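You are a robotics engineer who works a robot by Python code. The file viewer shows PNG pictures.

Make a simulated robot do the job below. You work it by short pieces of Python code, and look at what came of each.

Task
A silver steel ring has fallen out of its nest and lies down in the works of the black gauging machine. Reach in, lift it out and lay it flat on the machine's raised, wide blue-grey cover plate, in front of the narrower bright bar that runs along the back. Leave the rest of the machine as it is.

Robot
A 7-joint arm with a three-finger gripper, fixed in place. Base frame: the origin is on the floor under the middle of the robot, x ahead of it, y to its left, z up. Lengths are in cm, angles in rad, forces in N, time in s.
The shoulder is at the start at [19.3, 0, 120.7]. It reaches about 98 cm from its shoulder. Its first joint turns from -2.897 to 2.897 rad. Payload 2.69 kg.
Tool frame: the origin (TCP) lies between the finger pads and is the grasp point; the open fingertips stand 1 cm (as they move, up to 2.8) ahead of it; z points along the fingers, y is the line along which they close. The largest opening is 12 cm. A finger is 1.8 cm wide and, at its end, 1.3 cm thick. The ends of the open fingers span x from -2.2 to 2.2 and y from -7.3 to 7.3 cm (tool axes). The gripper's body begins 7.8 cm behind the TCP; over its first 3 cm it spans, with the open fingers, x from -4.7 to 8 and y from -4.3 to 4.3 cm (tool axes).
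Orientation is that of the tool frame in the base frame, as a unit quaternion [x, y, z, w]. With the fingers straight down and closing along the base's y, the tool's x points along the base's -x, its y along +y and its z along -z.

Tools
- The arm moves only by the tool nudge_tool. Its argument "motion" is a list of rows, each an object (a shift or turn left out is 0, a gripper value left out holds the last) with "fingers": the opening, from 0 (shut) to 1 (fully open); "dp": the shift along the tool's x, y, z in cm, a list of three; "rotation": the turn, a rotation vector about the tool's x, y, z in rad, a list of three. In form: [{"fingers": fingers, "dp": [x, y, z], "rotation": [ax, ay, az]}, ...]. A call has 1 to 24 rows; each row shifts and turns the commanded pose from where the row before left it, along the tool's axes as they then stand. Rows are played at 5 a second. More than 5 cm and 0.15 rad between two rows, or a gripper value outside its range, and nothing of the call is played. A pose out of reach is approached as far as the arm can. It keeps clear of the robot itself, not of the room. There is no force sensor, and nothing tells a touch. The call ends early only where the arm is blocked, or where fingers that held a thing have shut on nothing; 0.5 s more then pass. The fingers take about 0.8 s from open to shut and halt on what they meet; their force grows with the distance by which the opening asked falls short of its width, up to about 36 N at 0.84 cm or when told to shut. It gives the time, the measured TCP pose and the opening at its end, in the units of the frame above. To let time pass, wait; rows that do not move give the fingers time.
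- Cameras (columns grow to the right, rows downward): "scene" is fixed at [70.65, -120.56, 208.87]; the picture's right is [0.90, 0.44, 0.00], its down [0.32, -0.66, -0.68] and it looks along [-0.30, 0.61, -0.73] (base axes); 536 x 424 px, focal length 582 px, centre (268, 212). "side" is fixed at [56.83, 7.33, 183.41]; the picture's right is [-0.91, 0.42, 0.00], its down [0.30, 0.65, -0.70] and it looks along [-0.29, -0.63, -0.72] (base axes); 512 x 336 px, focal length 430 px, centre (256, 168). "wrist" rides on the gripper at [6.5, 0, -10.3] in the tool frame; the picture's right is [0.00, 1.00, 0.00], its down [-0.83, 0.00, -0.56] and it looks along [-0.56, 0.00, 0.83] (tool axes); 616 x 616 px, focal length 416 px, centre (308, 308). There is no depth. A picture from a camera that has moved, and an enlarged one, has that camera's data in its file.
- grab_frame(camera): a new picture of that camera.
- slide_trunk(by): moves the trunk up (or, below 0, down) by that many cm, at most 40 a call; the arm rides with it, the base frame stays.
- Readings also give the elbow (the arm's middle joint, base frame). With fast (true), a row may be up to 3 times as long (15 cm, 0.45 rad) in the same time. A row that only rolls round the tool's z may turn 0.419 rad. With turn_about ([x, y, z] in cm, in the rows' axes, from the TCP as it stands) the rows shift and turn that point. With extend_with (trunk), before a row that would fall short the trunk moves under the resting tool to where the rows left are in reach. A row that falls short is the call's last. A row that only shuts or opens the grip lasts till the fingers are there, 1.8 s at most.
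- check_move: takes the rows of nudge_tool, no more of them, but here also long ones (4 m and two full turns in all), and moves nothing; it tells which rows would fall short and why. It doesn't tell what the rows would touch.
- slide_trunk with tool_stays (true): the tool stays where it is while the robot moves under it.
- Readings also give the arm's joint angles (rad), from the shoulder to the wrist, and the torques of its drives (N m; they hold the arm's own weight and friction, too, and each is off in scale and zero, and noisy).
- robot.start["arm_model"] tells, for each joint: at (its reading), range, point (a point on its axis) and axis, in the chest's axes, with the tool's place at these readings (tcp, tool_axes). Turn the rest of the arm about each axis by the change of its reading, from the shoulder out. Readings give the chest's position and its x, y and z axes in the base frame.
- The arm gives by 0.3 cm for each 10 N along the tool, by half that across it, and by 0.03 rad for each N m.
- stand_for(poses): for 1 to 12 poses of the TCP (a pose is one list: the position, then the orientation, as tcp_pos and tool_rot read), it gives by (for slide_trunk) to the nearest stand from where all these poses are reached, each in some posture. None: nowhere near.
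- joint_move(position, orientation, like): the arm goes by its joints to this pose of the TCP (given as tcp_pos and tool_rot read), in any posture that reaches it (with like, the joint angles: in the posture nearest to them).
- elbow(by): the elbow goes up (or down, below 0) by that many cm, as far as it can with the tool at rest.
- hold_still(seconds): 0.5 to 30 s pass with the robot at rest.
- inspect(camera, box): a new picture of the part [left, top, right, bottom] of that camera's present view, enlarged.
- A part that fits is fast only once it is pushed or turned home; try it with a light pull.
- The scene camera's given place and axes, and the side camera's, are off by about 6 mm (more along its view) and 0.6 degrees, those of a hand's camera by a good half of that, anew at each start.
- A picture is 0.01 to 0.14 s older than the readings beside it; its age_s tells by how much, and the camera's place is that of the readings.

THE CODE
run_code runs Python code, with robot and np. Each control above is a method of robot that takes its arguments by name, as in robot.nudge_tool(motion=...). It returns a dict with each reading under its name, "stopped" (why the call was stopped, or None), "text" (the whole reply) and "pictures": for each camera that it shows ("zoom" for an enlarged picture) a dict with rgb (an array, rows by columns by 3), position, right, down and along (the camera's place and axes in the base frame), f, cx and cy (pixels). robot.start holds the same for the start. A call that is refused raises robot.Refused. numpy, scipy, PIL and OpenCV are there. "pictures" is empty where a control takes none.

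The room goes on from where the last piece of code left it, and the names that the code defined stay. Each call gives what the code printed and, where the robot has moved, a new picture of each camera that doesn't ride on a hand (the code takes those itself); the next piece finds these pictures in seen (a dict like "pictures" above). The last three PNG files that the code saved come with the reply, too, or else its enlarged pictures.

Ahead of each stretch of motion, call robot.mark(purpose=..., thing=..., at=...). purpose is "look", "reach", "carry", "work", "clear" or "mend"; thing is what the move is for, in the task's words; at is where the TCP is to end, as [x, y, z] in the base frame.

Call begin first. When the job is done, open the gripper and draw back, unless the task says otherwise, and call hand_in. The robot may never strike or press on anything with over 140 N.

Request:
begin()

```text
The code runs in /workdir/runs/start0.
clock: 0.0
tcp_pos: [3.06, -43.31, 142.46]
tool_rot: [0.0, 1.0, 0.0, 0.0]
opening: 12.0
joint angles: [1.976, 0.215, 0.059, 1.241, -0.012, 1.688, -1.918]
joint torques: [-0.01, -13.46, 0.32, -11.29, 0.3, 0.02, 0.03]
elbow: [14.54, -11.27, 158.3]
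trunk travel left (down, up): [-50.3, 8.3]
chest position: [19.2, -0.12, 120.55]
chest axes: [[1.0, 0.0, 0.0], [0.0, 1.0, 0.0005], [0.0, -0.0005, 1.0]]
at 0 s; pictures: scene, side
```

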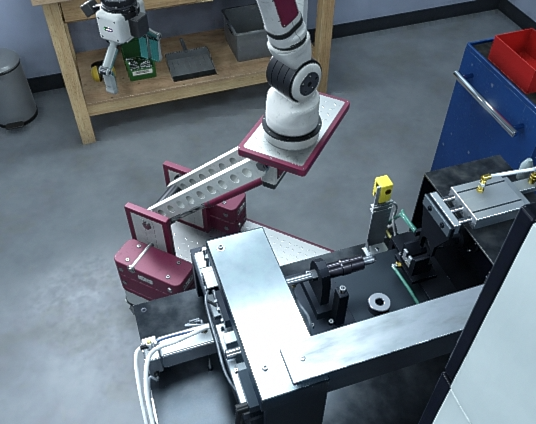

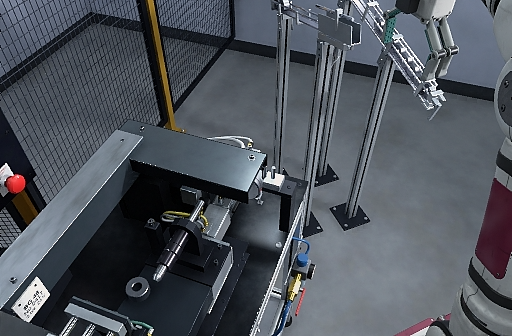

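```python
from PIL import Image
import json
print(robot.start.keys())
print(robot.start['arm_model'])
for k,v in robot.start['pictures'].items():
    print(k,{a:b for a,b in v.items() if a!='rgb'})
z1=robot.inspect(camera='scene',box=[290,220,450,350])['pictures']['zoom']
z2=robot.inspect(camera='side',box=[80,190,260,330])['pictures']['zoom']
w=robot.grab_frame(camera='wrist')['pictures']['wrist']
for n,z in (('z1',z1),('z2',z2),('w',w)):
    Image.fromarray(z['rgb']).save(n+'.png'); print(z['rgb'].shape,{a:b for a,b in z.items() if a!='rgb'})
```

```text
dict_keys(['stopped', 'text', 'clock', 'tcp_pos', 'tool_rot', 'opening', 'joint angles', 'joint torques', 'elbow', 'trunk travel left (down, up)', 'chest position', 'chest axes', 'pictures', 'arm_model'])
{'at': [1.97501, 0.21433, 0.05952, 1.24023, -0.01274, 1.68738, -1.91829], 'range': [[-2.86234, 2.86234], [-1.46608, 2.05949], [-2.56563, 2.56563], [0.03491, 2.56563], [-2.86234, 2.86234], [-2.00713, 2.00713], [-3.00197, 3.00197]], 'point': [[0.0, 0.05, -15.66], [0.0, 0.06, 0.12], [-0.99, -2.23, 11.62], [-4.55, -11.13, 37.63], [-8.21, -21.09, 42.76], [-16.21, -43.17, 45.52], [-16.21, -43.17, 38.52]], 'axis': [[0.0, -0.0005, -1.0], [0.9194, -0.3932, 0.0002], [-0.0837, -0.195, 0.9772], [0.9407, -0.339, 0.0129], [-0.3382, -0.9338, 0.1169], [0.9403, -0.3405, 0.0002], [0.0, -0.0006, -1.0]], 'slides': [False, False, False, False, False, False, False], 'tcp': [-16.21, -43.18, 21.98], 'tool_axes': [[-1.0, 0.0, 0.0], [0.0, 1.0, -0.0006], [0.0, -0.0006, -1.0]]}
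scene {'position': array([  70.65, -120.56,  208.87]), 'right': array([0.8983, 0.4393, 0.    ]), 'down': array([ 0.3229, -0.6603, -0.6781]), 'along': array([-0.2979,  0.6091, -0.735 ]), 'f': 582.5, 'cx': 268.0, 'cy': 212.0, 'age_s': 0.035}
wrist {'position': array([ -3.28, -43.33, 152.62]), 'right': array([-4.1e-03,  1.0e+00,  7.0e-04]), 'down': array([0.8311, 0.0031, 0.5561]), 'along': array([ 0.5561,  0.0028, -0.8312]), 'f': 415.9, 'cx': 308.0, 'cy': 308.0, 'age_s': 0.046}
side {'position': array([ 56.83,   7.33, 183.41]), 'right': array([-0.9086,  0.4178,  0.    ]), 'down': array([ 0.3002,  0.6529, -0.6954]), 'along': array([-0.2905, -0.6318, -0.7186]), 'f': 429.9, 'cx': 256.0, 'cy': 168.0, 'age_s': 0.041}
(424, 536, 3) {'position': array([  70.65, -120.56,  208.87]), 'right': array([0.8983, 0.4393, 0.    ]), 'down': array([ 0.3229, -0.6603, -0.6781]), 'along': array([-0.2979,  0.6091, -0.735 ]), 'f': 1899.7, 'cx': -64.7, 'cy': -26.1, 'age_s': 0.035}
(336, 512, 3) {'position': array([ 56.83,   7.33, 183.41]), 'right': array([-0.9086,  0.4178,  0.    ]), 'down': array([ 0.3002,  0.6529, -0.6954]), 'along': array([-0.2905, -0.6318, -0.7186]), 'f': 1031.7, 'cx': 462.4, 'cy': -52.8, 'age_s': 0.041}
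(616, 616, 3) {'position': array([ -3.28, -43.33, 152.62]), 'right': array([-4.1e-03,  1.0e+00,  7.0e-04]), 'down': array([0.8311, 0.0031, 0.5561]), 'along': array([ 0.5561,  0.0028, -0.8312]), 'f': 415.9, 'cx': 308.0, 'cy': 308.0, 'age_s': 0.046}
at 0 s; pictures: z1.png, z2.png, w.png
```

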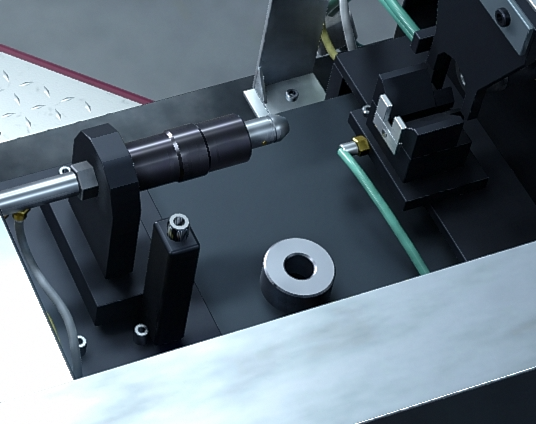

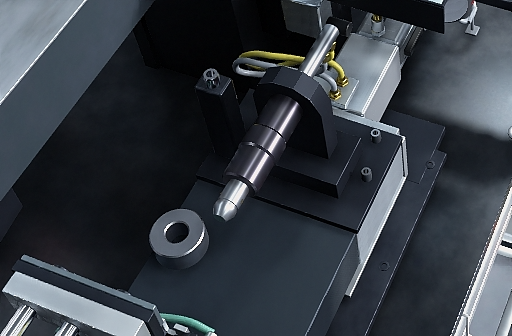

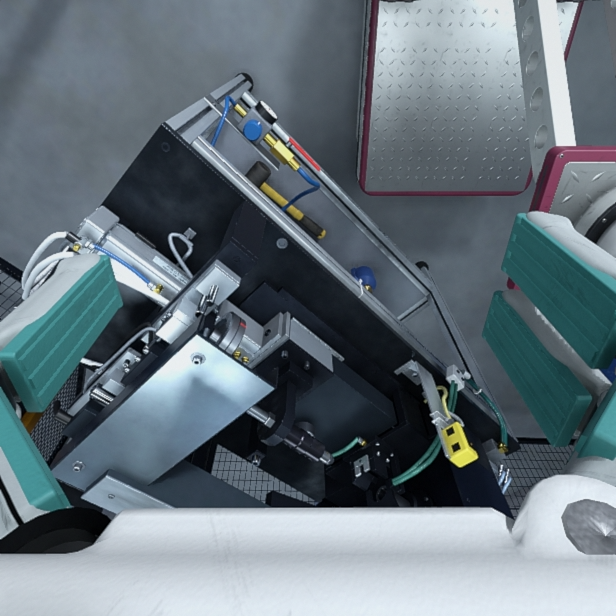

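```python
from PIL import ImageDraw
from scipy.spatial.transform import Rotation as Rot
def ray(c,u,v):
    d=c['along']+c['right']*(u-c['cx'])/c['f']+c['down']*(v-c['cy'])/c['f']
    return np.array(c['position'],float),d/np.linalg.norm(d)
def tri(*obs):
    A=np.zeros((3,3));b=np.zeros(3);rs=[]
    for c,u,v in obs:
        p,d=ray(c,u,v);M=np.eye(3)-np.outer(d,d);A+=M;b+=M@p;rs.append((p,M))
    x=np.linalg.solve(A,b)
    return x.round(2),[round(float(np.linalg.norm(M@(x-p))),2) for p,M in rs]
def proj(c,x):
    q=np.array(x,float)-c['position'];z=q@c['along']
    return np.array([c['cx']+c['f']*(q@c['right'])/z,c['cy']+c['f']*(q@c['down'])/z])
def onz(c,u,v,z):
    p,d=ray(c,u,v);return (p+d*(z-p[2])/d[2]).round(2)
def save(c,n,s=2):
    im=Image.fromarray(c['rgb']);im.resize((im.width*s,im.height*s),Image.LANCZOS).save(n+'.png')
S0=robot.start['pictures']['scene'];D0=robot.start['pictures']['side'];W0=w
print('ring top',tri((z1,299,266),(z2,176.5,233)))
za=robot.inspect(camera='scene',box=[170,210,440,424])['pictures']['zoom']
zb=robot.inspect(camera='side',box=[80,100,300,245])['pictures']['zoom']
zc=robot.inspect(camera='wrist',box=[40,250,340,550])['pictures']['zoom']
save(za,'za');save(zb,'zb');save(zc,'zc')
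```

```text
ring top (array([ 60.84, -44.2 , 100.56]), [0.03, 0.03])
at 0 s; pictures: za.png, zb.png, zc.png
```

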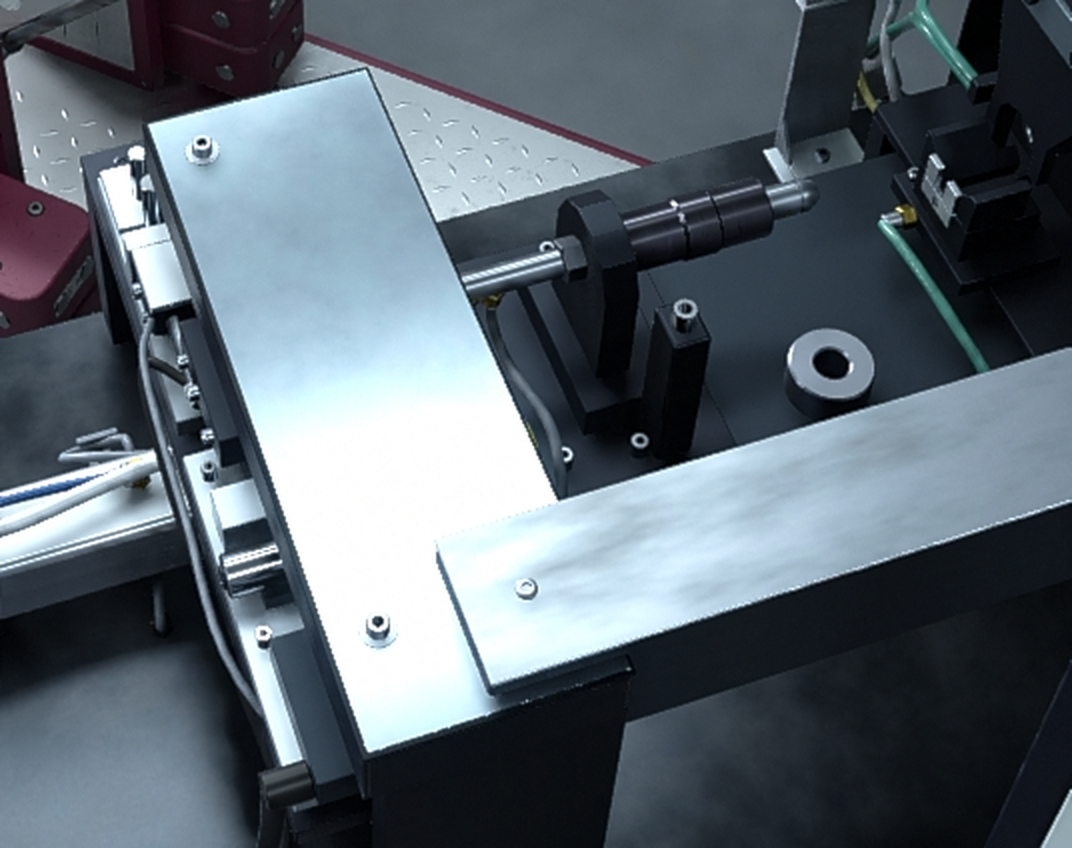

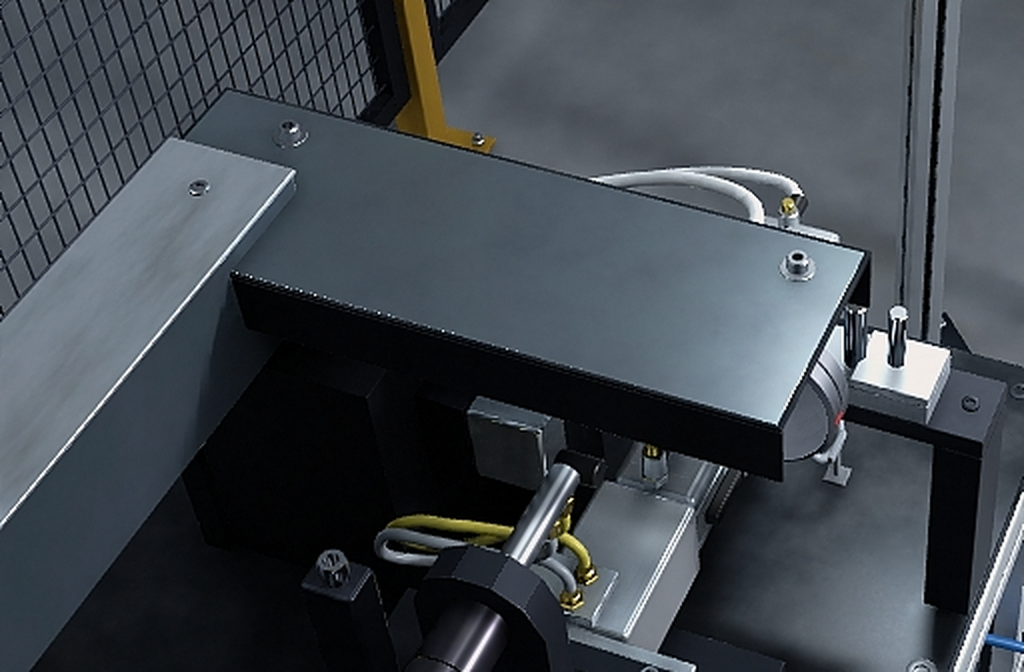

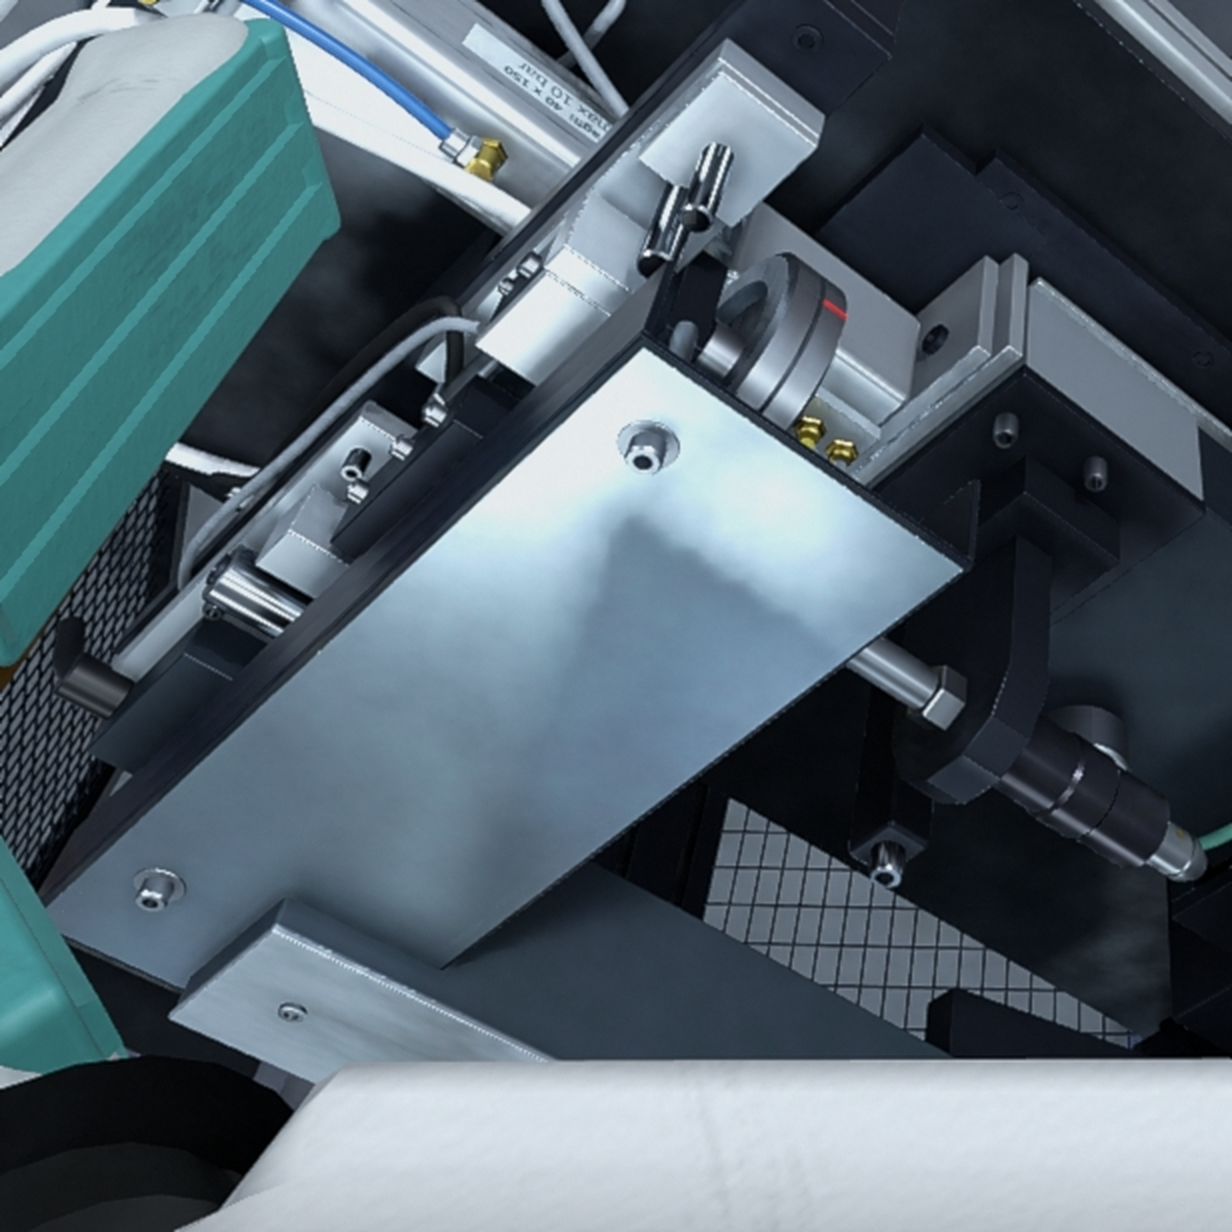

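```python
def T(a=None,b=None,c=None):
    o=[]
    for cam,p in ((za,a),(zb,b),(zc,c)):
        if p: o.append((cam,p[0]/2,p[1]/2))
    return tri(*o)
P={}
P['plate FL']=T((148,125),(864,253),(645,347))
P['plate FR']=T((367,70),(779,426),(963,570))
P['plate BL']=T((368,752),(228,91),(45,915))
P['screw F']=T((202,146),(798,258),(645,461))
P['screw B']=T((378,622),(290,127),(152,901))
P['bar screw']=T((526,586),(199,186),(291,1013))
P['bar FL']=T((437,541),(295,171),(277,926))
P['bar BL']=T((491,688),(173,138),(171,1016))
P['post screw']=T((686,308),(333,560),(886,876))
for k,v in P.items():print(k,v)
print('tip',tri((z1,289,126),(z2,219,215),(zc,1200/2,872/2)))
print('post screw',tri((z1,178,221),(z2,211,74),(zc,886/2,876/2)))
r1=robot.inspect(camera='scene',box=[339,270,419,334])['pictures']['zoom']
r2=robot.inspect(camera='side',box=[100,260,180,312])['pictures']['zoom']
r3=robot.inspect(camera='scene',box=[350,150,536,330])['pictures']['zoom']
save(r1,'r1');save(r2,'r2');save(r3,'r3')
```

```text
plate FL (array([ 25.2 , -55.83, 115.11]), [0.36, 0.19, 0.24])
plate FR (array([ 33.69, -47.32, 115.1 ]), [0.19, 0.16, 0.19])
plate BL (array([ 50.98, -81.46, 114.88]), [0.5, 0.09, 0.53])
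screw F (array([ 28.68, -56.21, 115.79]), [0.34, 0.13, 0.3])
screw B (array([ 48.81, -76.32, 115.75]), [0.39, 0.22, 0.44])
bar screw (array([ 54.11, -72.44, 116.75]), [0.31, 0.13, 0.33])
bar FL (array([ 49.51, -71.93, 116.37]), [0.31, 0.13, 0.35])
bar BL (array([ 54.63, -77.18, 116.38]), [0.44, 0.25, 0.51])
post screw (array([ 54.  , -51.49, 111.16]), [0.21, 0.13, 0.24])
tip (array([ 57.2 , -39.22, 108.68]), [0.3, 0.23, 0.31])
post screw (array([ 53.98, -51.51, 111.15]), [0.25, 0.11, 0.26])
at 0 s; pictures: r1.png, r2.png, r3.png
```

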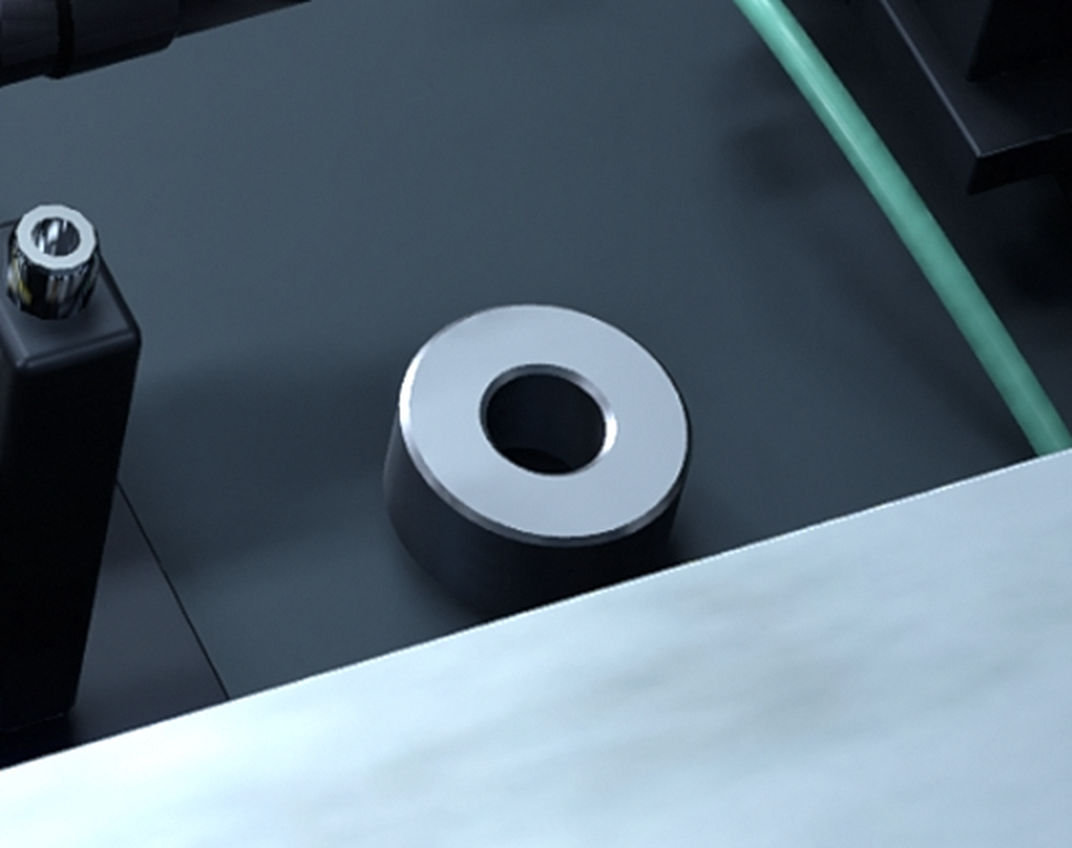

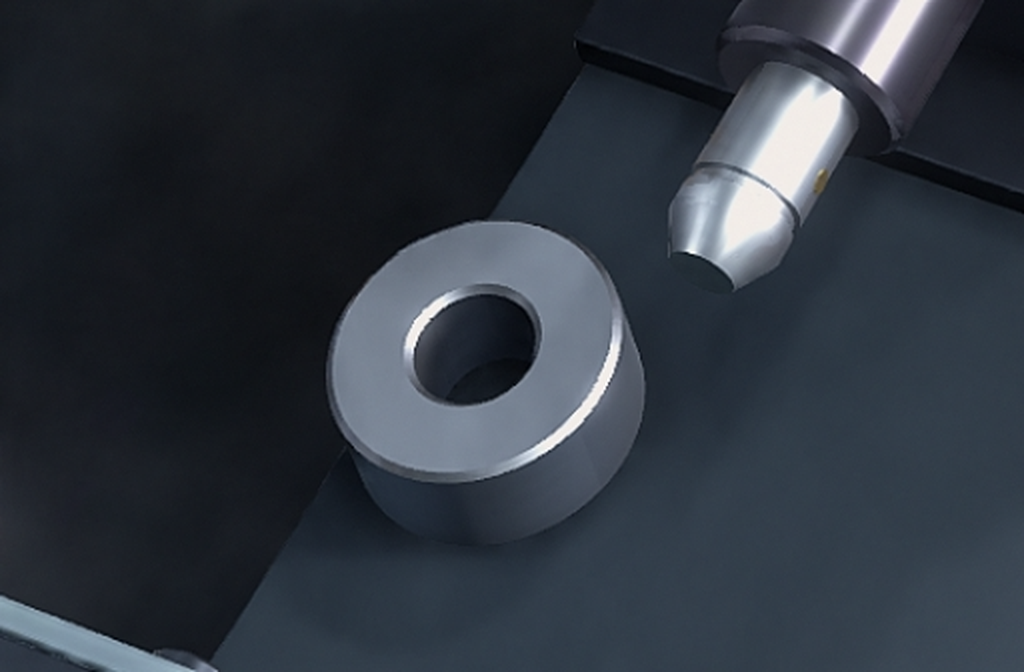

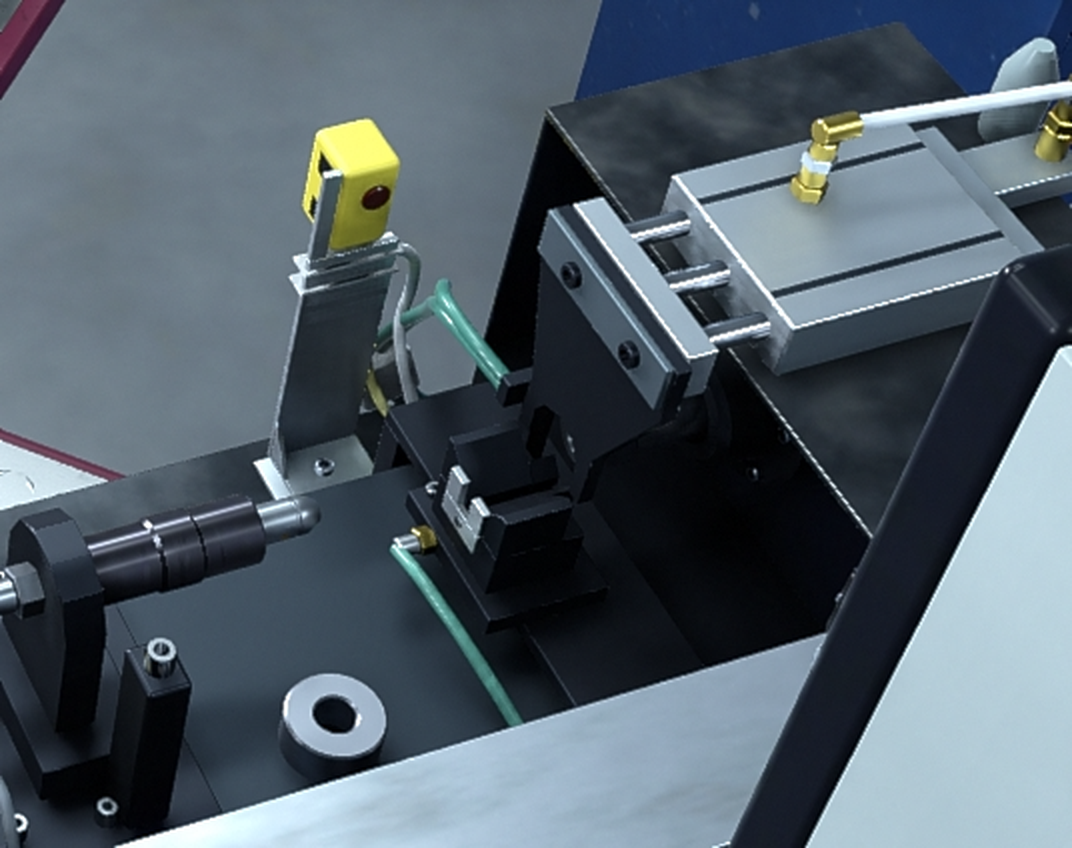

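```python
U=np.array([1,1,0])/2**.5;V=np.array([1,-1,0])/2**.5
def m(x): x=np.array(x);return np.array([x@U,x@V,x[2]]).round(2)
def b(u,v,z): return u*U+v*V+np.array([0,0,z])
c,e=tri((r1,548/2,420/2),(r2,473/2,345/2));print(c,e,m(c))
for cam,pts in ((r1,[(398,412),(692,432),(540,304),(560,546)]),(r2,[(326,375),(625,325),(500,220),(450,482)])):
    for p in pts:
        q=onz(cam,p[0]/2,p[1]/2,c[2]-0.1);print(q,np.linalg.norm((q-c)[:2]))
for h in (2,2.2,2.4,2.6,2.8):
    q=onz(r2,480/2,545/2,c[2]-h);print(h,np.linalg.norm((q-c)[:2]))
for k,v in P.items():print(k,m(v[0]))
s1=robot.inspect(camera='side',box=[0,200,208,336])['pictures']['zoom']
s2=robot.inspect(camera='wrist',box=[280,330,520,520])['pictures']['zoom']
save(s1,'s1');save(s2,'s2');save(S0,'S0')
```

```text
[ 60.87 -44.24 100.61] [0.04, 0.04] [ 11.76  74.32 100.61]
[ 58.59 -45.11 100.51] 2.4403483357914233
[ 63.13 -43.33 100.51] 2.436329205998243
[ 60.02 -41.98 100.51] 2.414560001325296
[ 61.87 -46.44 100.51] 2.4166091947189106
[ 63.17 -44.78 100.51] 2.3625410049351565
[ 58.46 -43.61 100.51] 2.4909837414162275
[ 59.86 -46.4  100.51] 2.384470591137576
[ 61.77 -42.05 100.51] 2.3677204226850836
2 2.5111352014577055
2.2 2.411057859114963
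2.4 2.302628932329307
2.6 2.2085742007005362
2.8 2.1029740844813136
plate FL [-21.66  57.3  115.11]
plate FR [ -9.64  57.28 115.1 ]
plate BL [-21.55  93.65 114.88]
screw F [-19.47  60.03 115.79]
screw B [-19.45  88.48 115.75]
bar screw [-12.96  89.48 116.75]
bar FL [-15.85  85.87 116.37]
bar BL [-15.95  93.2  116.38]
post screw [  1.77  74.59 111.16]
at 0 s; pictures: s1.png, s2.png, S0.png
```

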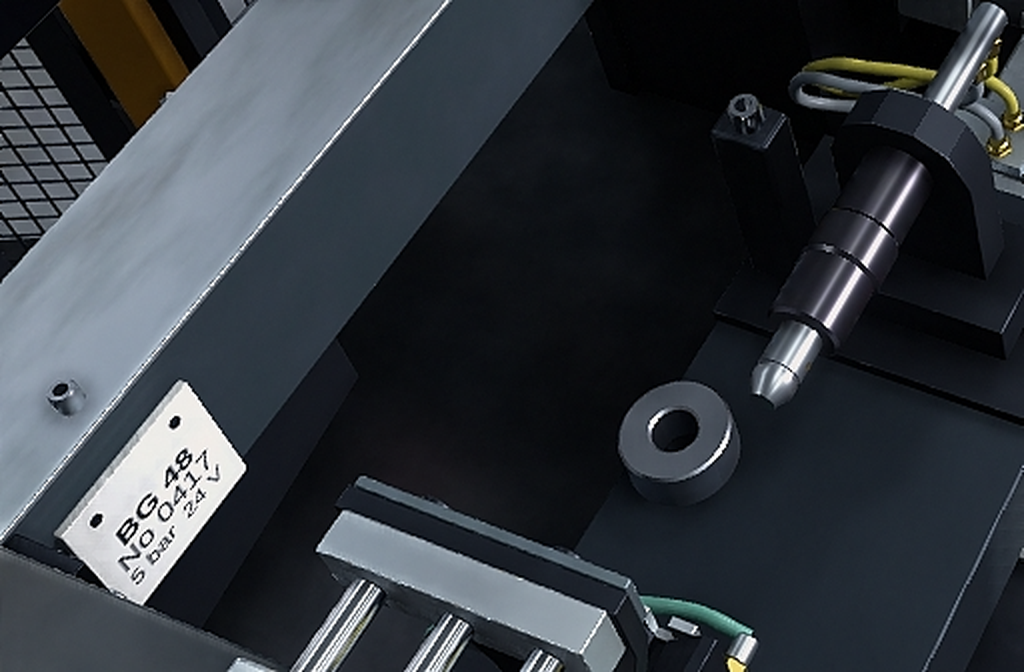

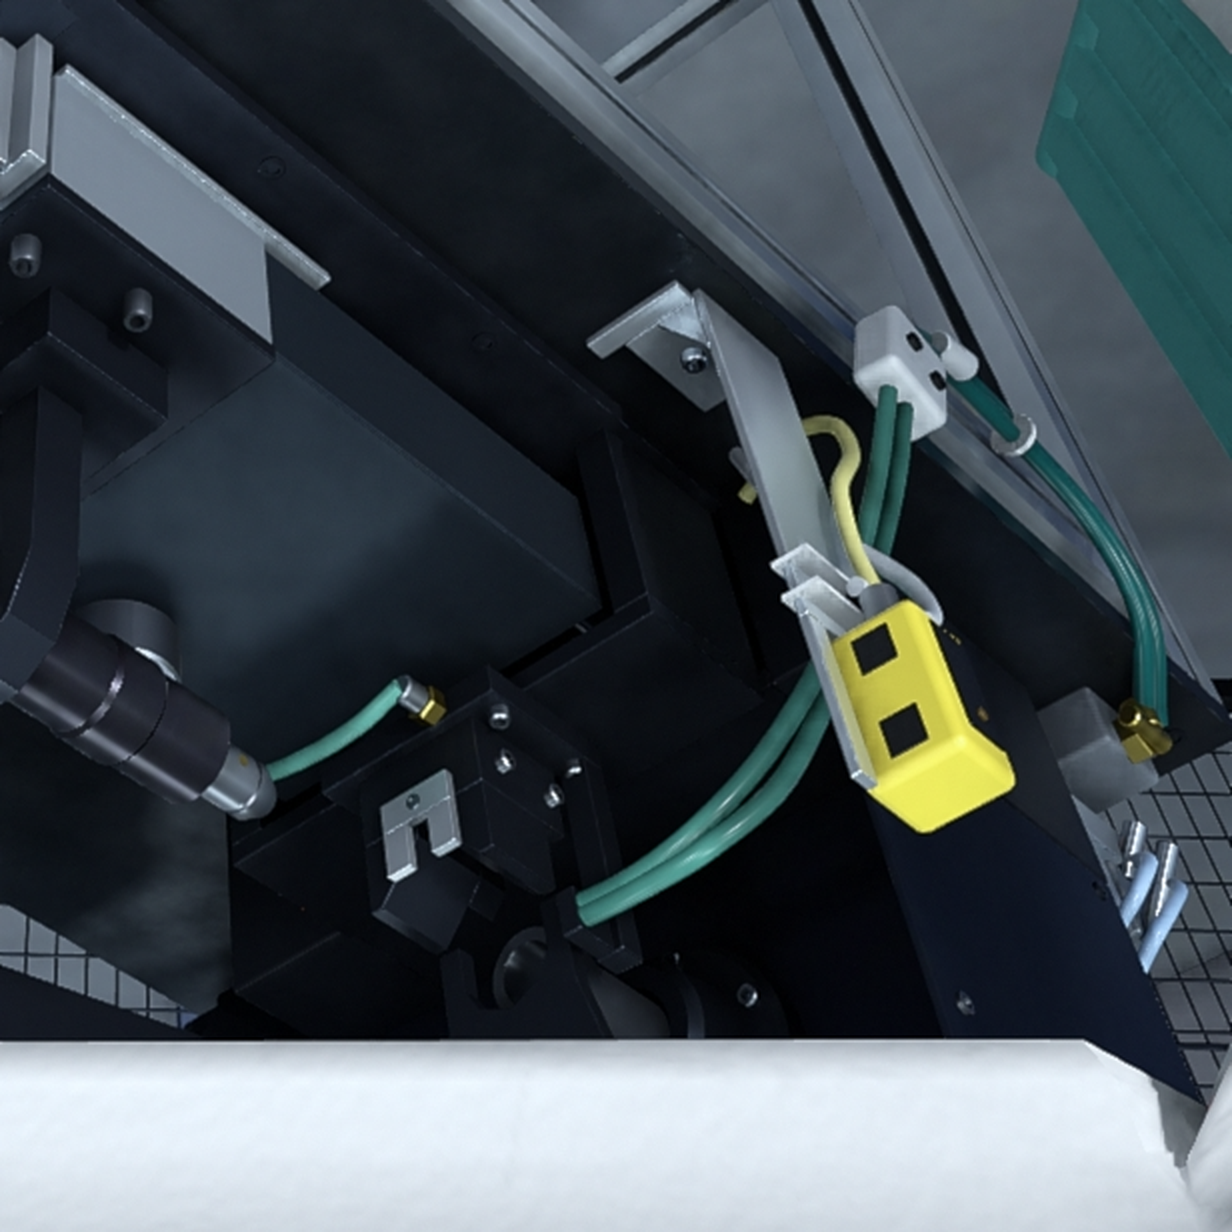

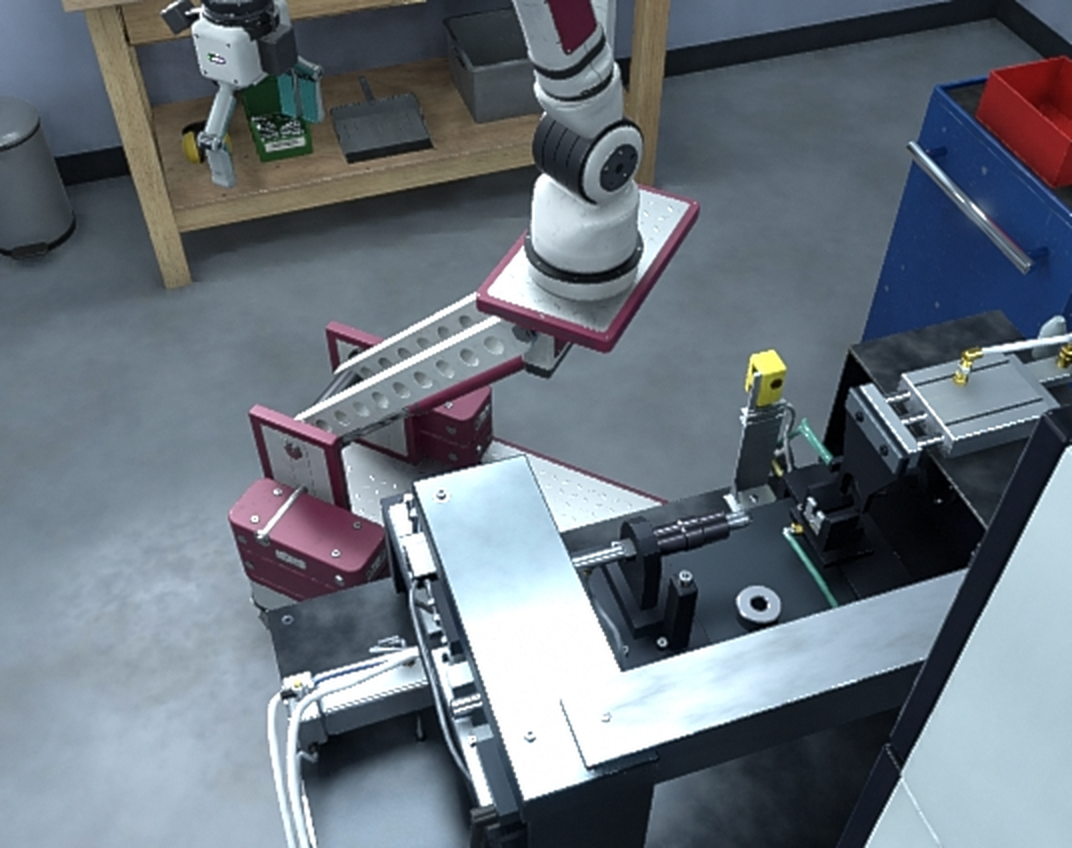

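```python
def H(cam,x,y): return (cam,x/2,y/2)
def pm(n,*o):
    c,e=tri(*o);print(n,c,m(c),e)
pm('pusher back top (right)',H(r3,716,352),H(s1,317,550))
pm('pusher front top (right)',H(r3,603,199),H(s1,583,650))
pm('pusher back top (left)',H(r3,668,375),H(s1,360,477))
pm('hose fitting',H(r3,397,545),H(s1,748,632),H(s2,402,682))
pm('nest top front',H(r3,455,467),H(s2,452,850))
pm('nest top back',H(r3,485,515),H(s2,395,880))
pm('yellow top',H(r3,360,145),H(s2,945,785))
pm('bracket top',H(r3,45,520),H(s1,915,105))
print('hose low', [m(onz(r3,515/2,722/2,z)) for z in (99,101,103)])
print('bar edge',m(onz(s1,0,540/2,116.4)),m(onz(s1,447/2,0,116.4)),m(onz(r3,820/2,634/2,116.4)))
print('bed edge',m(onz(r2,215/2,660/2,98.4)),m(onz(r2,583/2,68/2,98.4)))
g1=robot.inspect(camera='scene',box=[60,0,200,110])['pictures']['zoom']
g2=robot.inspect(camera='side',box=[350,0,512,106])['pictures']['zoom']
save(g1,'g1');save(g2,'g2');save(D0,'D0')
```

```text
pusher back top (right) [ 71.26 -32.8  119.9 ] [ 27.2   73.58 119.9 ] [0.09, 0.09]
pusher front top (right) [ 64.37 -25.98 120.06] [ 27.15  63.89 120.06] [0.16, 0.16]
pusher back top (left) [ 69.71 -34.89 119.76] [ 24.62  73.96 119.76] [0.11, 0.11]
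hose fitting [ 60.35 -33.76 101.27] [ 18.8   66.55 101.27] [0.13, 0.12, 0.17]
nest top front [ 62.06 -32.46 106.9 ] [ 20.93  66.84 106.9 ] [0.21, 0.21]
nest top back [ 64.19 -34.31 106.58] [ 21.13  69.65 106.58] [0.27, 0.27]
yellow top [ 51.92 -18.83 111.87] [ 23.4   50.03 111.87] [0.01, 0.01]
bracket top [ 47.15 -47.95 111.78] [ -0.57  67.25 111.78] [0.29, 0.29]
hose low [array([20.33, 76.57, 99.  ]), array([ 19.32,  77.64, 101.  ]), array([ 18.31,  78.71, 103.  ])]
bar edge [ 29.51  85.81 116.4 ] [  4.49  85.82 116.4 ] [ 25.49  86.1  116.4 ]
bed edge [17.18 76.31 98.4 ] [ 5.48 76.36 98.4 ]
at 0 s; pictures: g1.png, g2.png, D0.png
```

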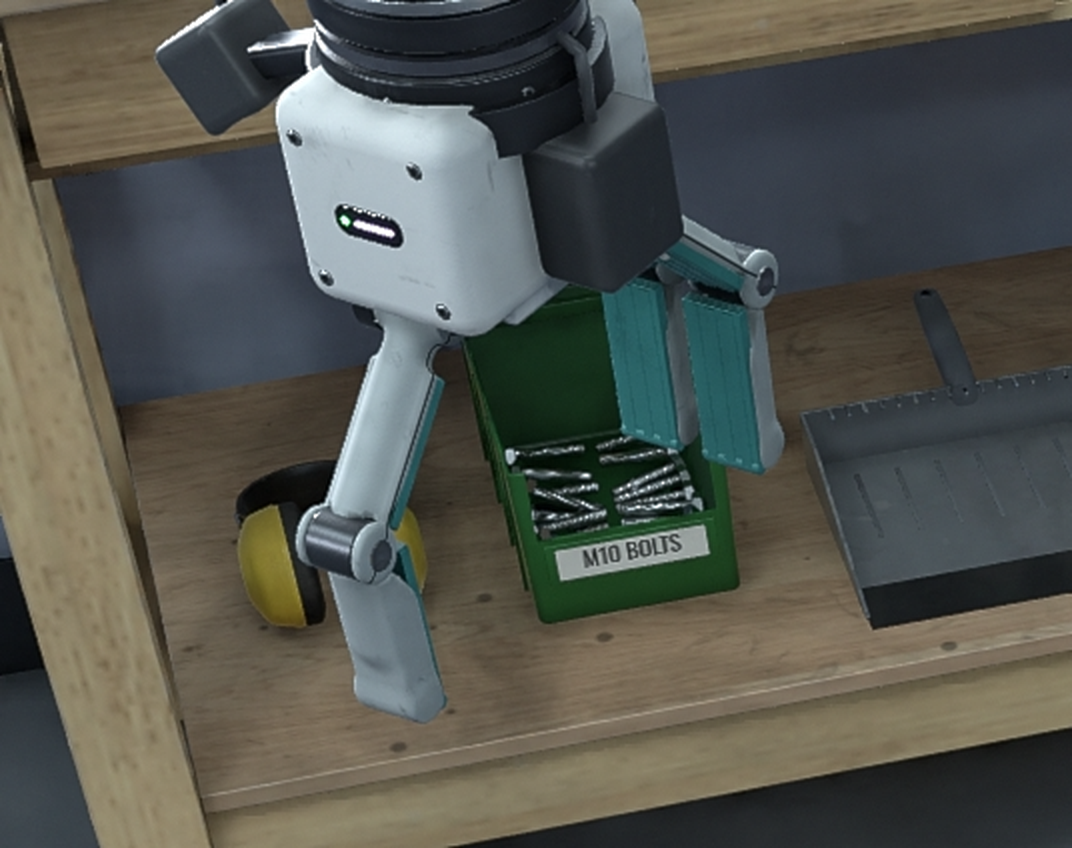

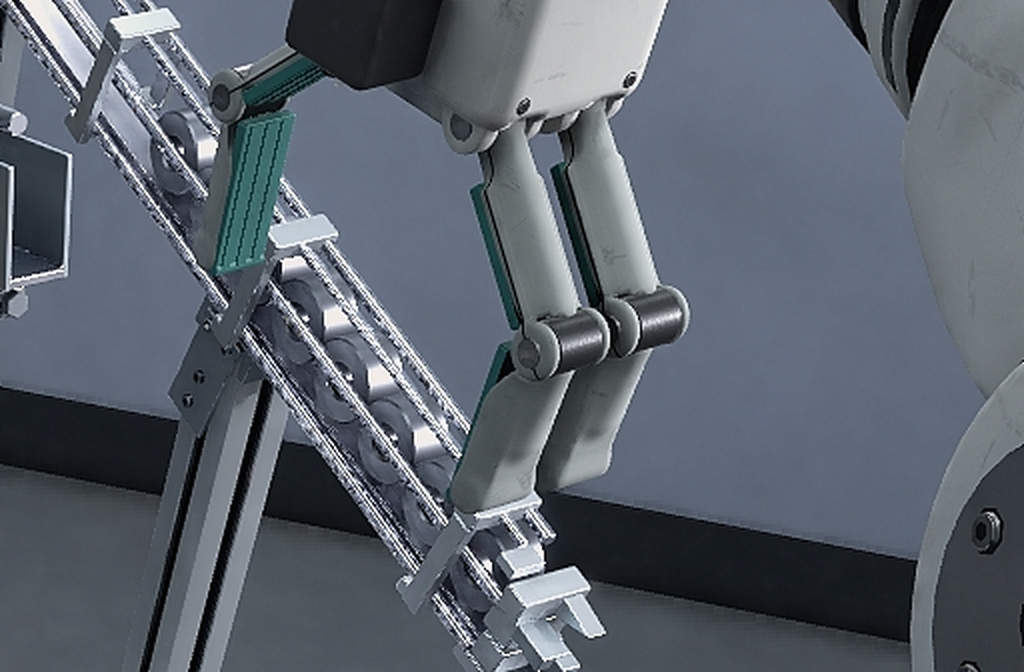

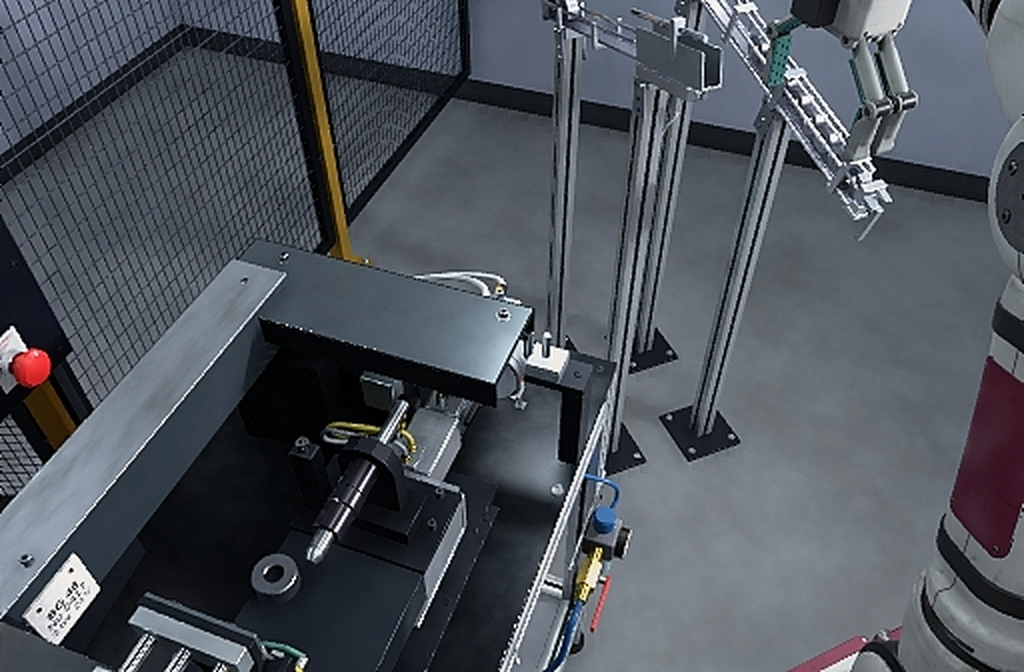

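```python
tcp0=np.array(robot.start['tcp_pos']);R0=Rot.from_quat(robot.start['tool_rot']).as_matrix()
def tl(x): return (R0.T@(np.array(x)-tcp0)).round(2)
def pt(n,*o):
    c,e=tri(*o);print(n,tl(c),e);return c
pt('thumb pad tip (-x corner)',H(g1,445,705),H(g2,217,273))
pt('finger pad tip (-x corner)',H(g1,762,472),H(g2,450,500))
pt('thumb knuckle -x',H(g1,380,553),H(g2,222,98))
pt('finger knuckle -x',H(g1,765,280),H(g2,529,353))
def ony(c,x,y,ty,ax=1):
    p,d=ray(c,x/2,y/2);p=R0.T@(p-tcp0);d=R0.T@d
    return (p+d*(ty-p[ax])/d[ax]).round(2)
for Y in (-3,-3.5,-4):
    print(Y,[ony(g1,*p,Y) for p in [(293,137),(414,171),(326,277),(443,312)]])
for Y in (3,3.5,4):
    print(Y,[ony(g2,*p,Y) for p in [(523,106),(630,79)]])
pt('box bottom -y corner',H(g1,615,292),H(g2,288,45))
pt('box bottom +y corner',H(g1,682,240),H(g2,365,88))
g3=robot.inspect(camera='scene',box=[70,0,160,60])['pictures']['zoom']
g4=robot.inspect(camera='side',box=[385,0,470,56])['pictures']['zoom']
sp=robot.inspect(camera='side',box=[120,205,230,290])['pictures']['zoom']
save(g3,'g3');save(g4,'g4');save(sp,'sp')
```

```text
thumb pad tip (-x corner) [-0.71 -6.07  0.89] [0.32, 0.32]
finger pad tip (-x corner) [-2.15  6.26  0.89] [0.35, 0.35]
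thumb knuckle -x [-0.91 -7.25 -4.24] [0.43, 0.43]
finger knuckle -x [-2.35  7.38 -4.28] [0.36, 0.36]
-3 [array([  3.07,  -3.  , -12.51]), array([ -0.43,  -3.  , -12.49]), array([ 3.06, -3.  , -8.82]), array([-0.4 , -3.  , -8.77])]
-3.5 [array([  2.6 ,  -3.5 , -12.87]), array([ -0.88,  -3.5 , -12.85]), array([ 2.58, -3.5 , -9.21]), array([-0.85, -3.5 , -9.16])]
-4 [array([  2.12,  -4.  , -13.23]), array([ -1.33,  -4.  , -13.22]), array([ 2.1 , -4.  , -9.59]), array([-1.31, -4.  , -9.55])]
3 [array([-0.61,  3.  , -8.21]), array([ 2.89,  3.  , -8.22])]
3.5 [array([-1.17,  3.5 , -8.56]), array([ 2.29,  3.5 , -8.56])]
4 [array([-1.72,  4.  , -8.9 ]), array([ 1.7 ,  4.  , -8.91])]
box bottom -y corner [-4.55 -1.3  -9.09] [0.4, 0.4]
box bottom +y corner [-4.46  1.56 -9.08] [0.27, 0.27]
at 0 s; pictures: g3.png, g4.png, sp.png
```

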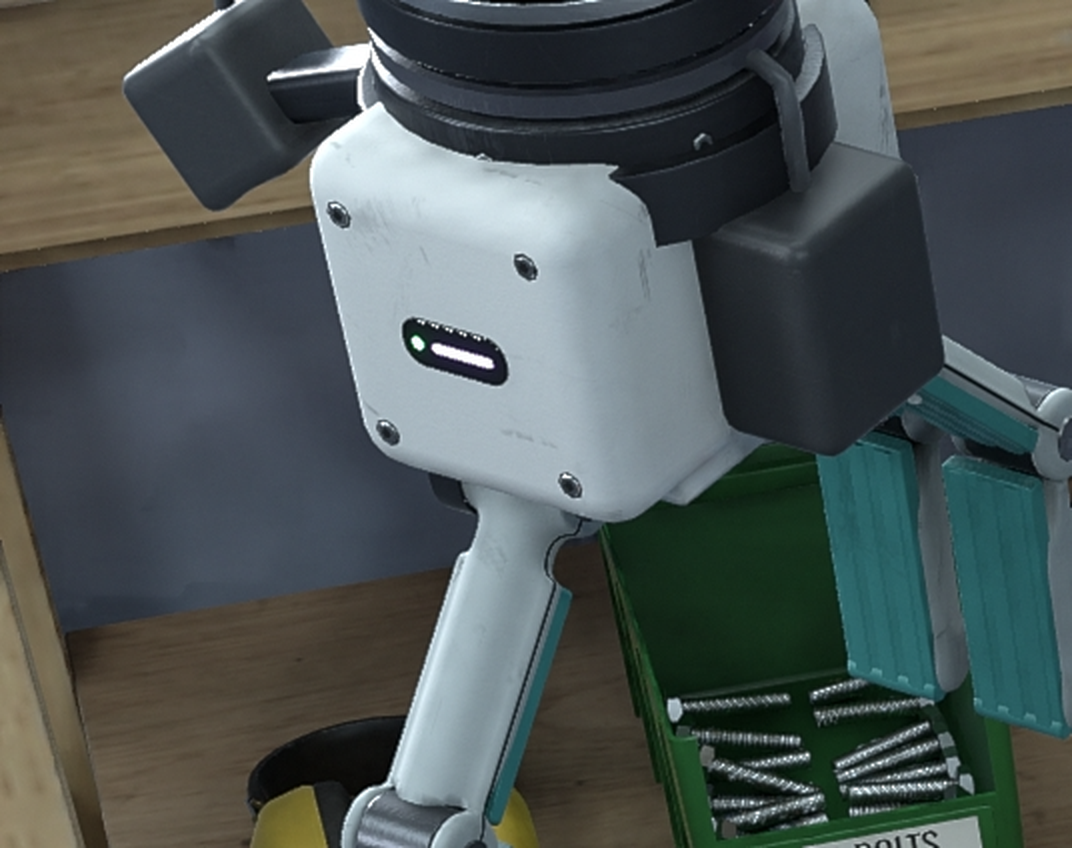

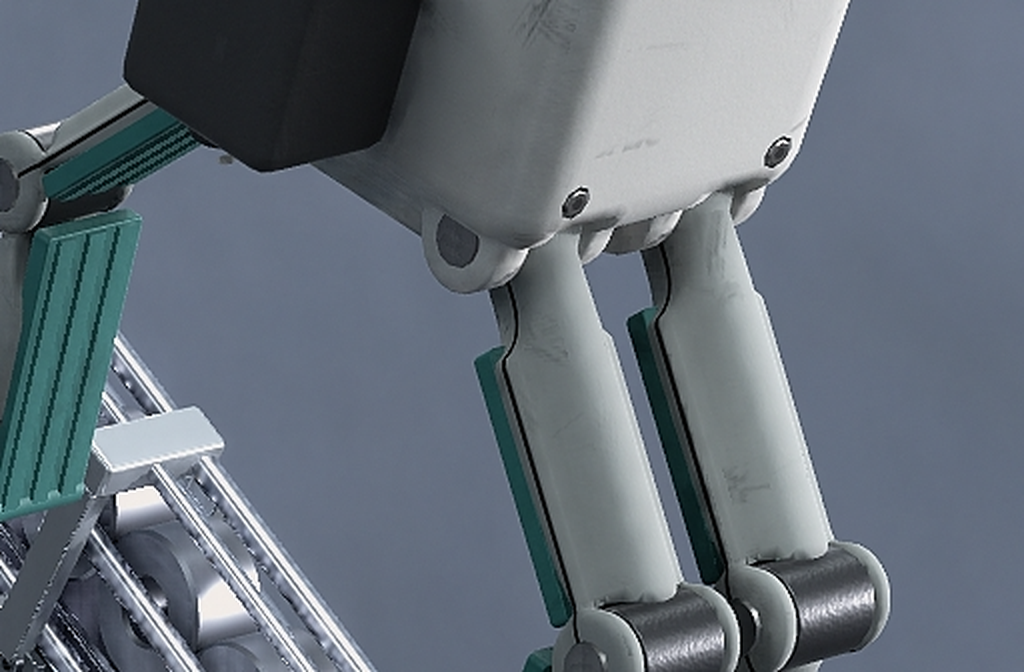

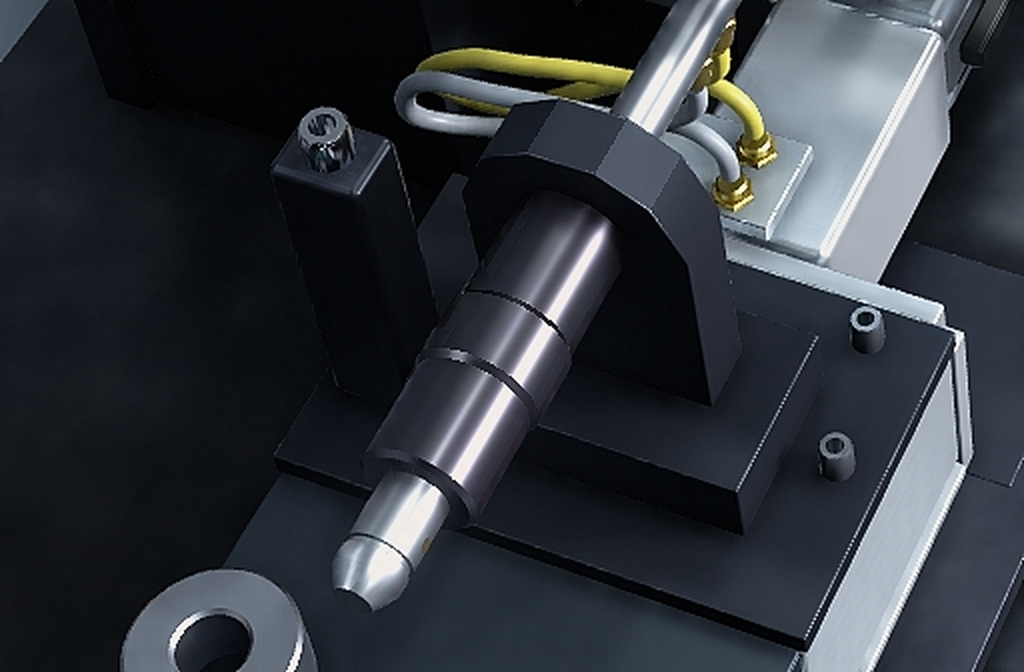

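```python
from scipy.spatial.transform import Slerp
Rg=np.column_stack([-V,U,[0,0,-1]]);print(np.linalg.det(Rg))
qg=Rot.from_matrix(Rg).as_quat()
def bez(Ps,n,ramp=0.25):
    Ps=np.array(Ps,float);t=np.linspace(0,1,1001)[:,None];k=len(Ps)-1
    from math import comb
    C=sum(comb(k,i)*(1-t)**(k-i)*t**i*Ps[i] for i in range(k+1))
    return resample(C,n,ramp)
def resample(C,n,ramp=0.25):
    L=np.r_[0,np.cumsum(np.linalg.norm(np.diff(C,axis=0),axis=1))]
    tt=(np.arange(n)+.5)/n;vel=np.sin(np.minimum(1,np.minimum(tt,1-tt)/ramp)*np.pi/2)
    s=np.cumsum(vel)/vel.sum()
    return np.column_stack([np.interp(s*L[-1],L,C[:,i]) for i in range(3)]),s
def mkrows(p,R,pts,Rs,fs):
    rows=[];p=np.array(p,float)
    for q,Rn,f in zip(pts,Rs,fs):
        r={'dp':(R.T@(q-p)).round(4).tolist(),'rotation':Rot.from_matrix(R.T@Rn).as_rotvec().round(5).tolist()}
        if f is not None:r['fingers']=float(f)
        rows.append(r);p=q;R=Rn
    return rows
def slerp(Ra,Rb,s): return Slerp([0,1],Rot.from_matrix([Ra,Rb]))(np.clip(s,0,1)).as_matrix()
ring=np.array([60.87,-44.24,100.61])
above=np.array([ring[0],ring[1],117.0])
pts,s=bez([tcp0,[35,-44,141],[ring[0],ring[1],139],above],20)
fs=[1.0 if x<0.45 else 7.2/12 for x in s]
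rows=mkrows(tcp0,R0,pts,slerp(R0,Rg,s/0.85),fs)
print(max(np.linalg.norm(r['dp']) for r in rows))
print([m(p).tolist() for p in pts])
print(robot.check_move(motion=rows+[{'dp':[0,0,15.4]},{'dp':[0,0,-21]},{'dp':[2.5,-27.4,0]},{'dp':[0,0,4.5]}])['text'])
```

```text
0.9999999999999999
4.272865490511022
[[-28.0, 33.27, 142.43], [-26.66, 34.67, 142.34], [-24.57, 36.85, 142.19], [-21.94, 39.59, 141.98], [-19.02, 42.62, 141.72], [-16.06, 45.69, 141.4], [-13.1, 48.75, 141.0], [-10.16, 51.8, 140.5], [-7.22, 54.84, 139.87], [-4.3, 57.85, 139.06], [-1.41, 60.83, 138.02], [1.42, 63.73, 136.68], [4.13, 66.52, 134.92], [6.65, 69.1, 132.62], [8.8, 71.31, 129.68], [10.41, 72.95, 126.15], [11.31, 73.87, 122.58], [11.67, 74.23, 119.6], [11.75, 74.32, 117.67], [11.76, 74.32, 117.0]]
every row is in reach
at 0 s; pictures: scene, side
```

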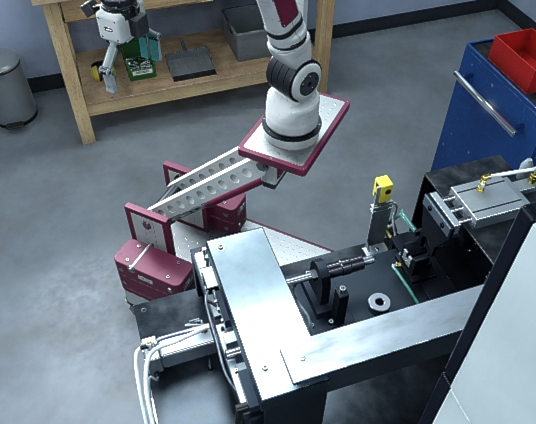

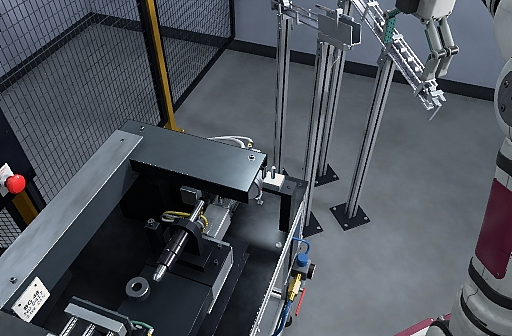

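```python
robot.mark(purpose='reach',thing='silver steel ring',at=[60.87,-44.24,101.7])
r=robot.nudge_tool(motion=rows);print(r['text'])
W1=robot.grab_frame(camera='wrist')['pictures']['wrist']
print(proj(W1,ring))
x,y=proj(W1,ring)
W1z=robot.inspect(camera='wrist',box=[int(x-80),int(y-80),int(x+80),int(y+80)])['pictures']['zoom']
h1=robot.inspect(camera='scene',box=[320,170,470,330])['pictures']['zoom']
h2=robot.inspect(camera='side',box=[30,150,230,320])['pictures']['zoom']
save(W1,'W1');save(W1z,'W1z');save(h1,'h1')
```

```text
clock: 5.2
tcp_pos: [60.82, -44.21, 117.02]
tool_rot: [0.382, 0.924, 0.001, -0.002]
opening: 7.19
joint angles: [0.983, 0.667, 0.284, 1.286, -0.185, 1.218, 0.093]
joint torques: [-0.08, -21.2, 2.76, -10.87, 0.44, 0.09, 0.04]
elbow: [35.17, -21.9, 149.45]
joints allow a turn about the tool's z of: [3.491, -3.491]
trunk travel left (down, up): [-50.3, 8.3]
chest position: [19.2, -0.15, 120.6]
chest axes: [[1.0, 0.0, -0.0005], [0.0, 1.0, 0.0007], [0.0005, -0.0007, 1.0]]
[307.4855181  159.11229131]
at 5 s; pictures: scene, side, W1.png, W1z.png, h1.png
```

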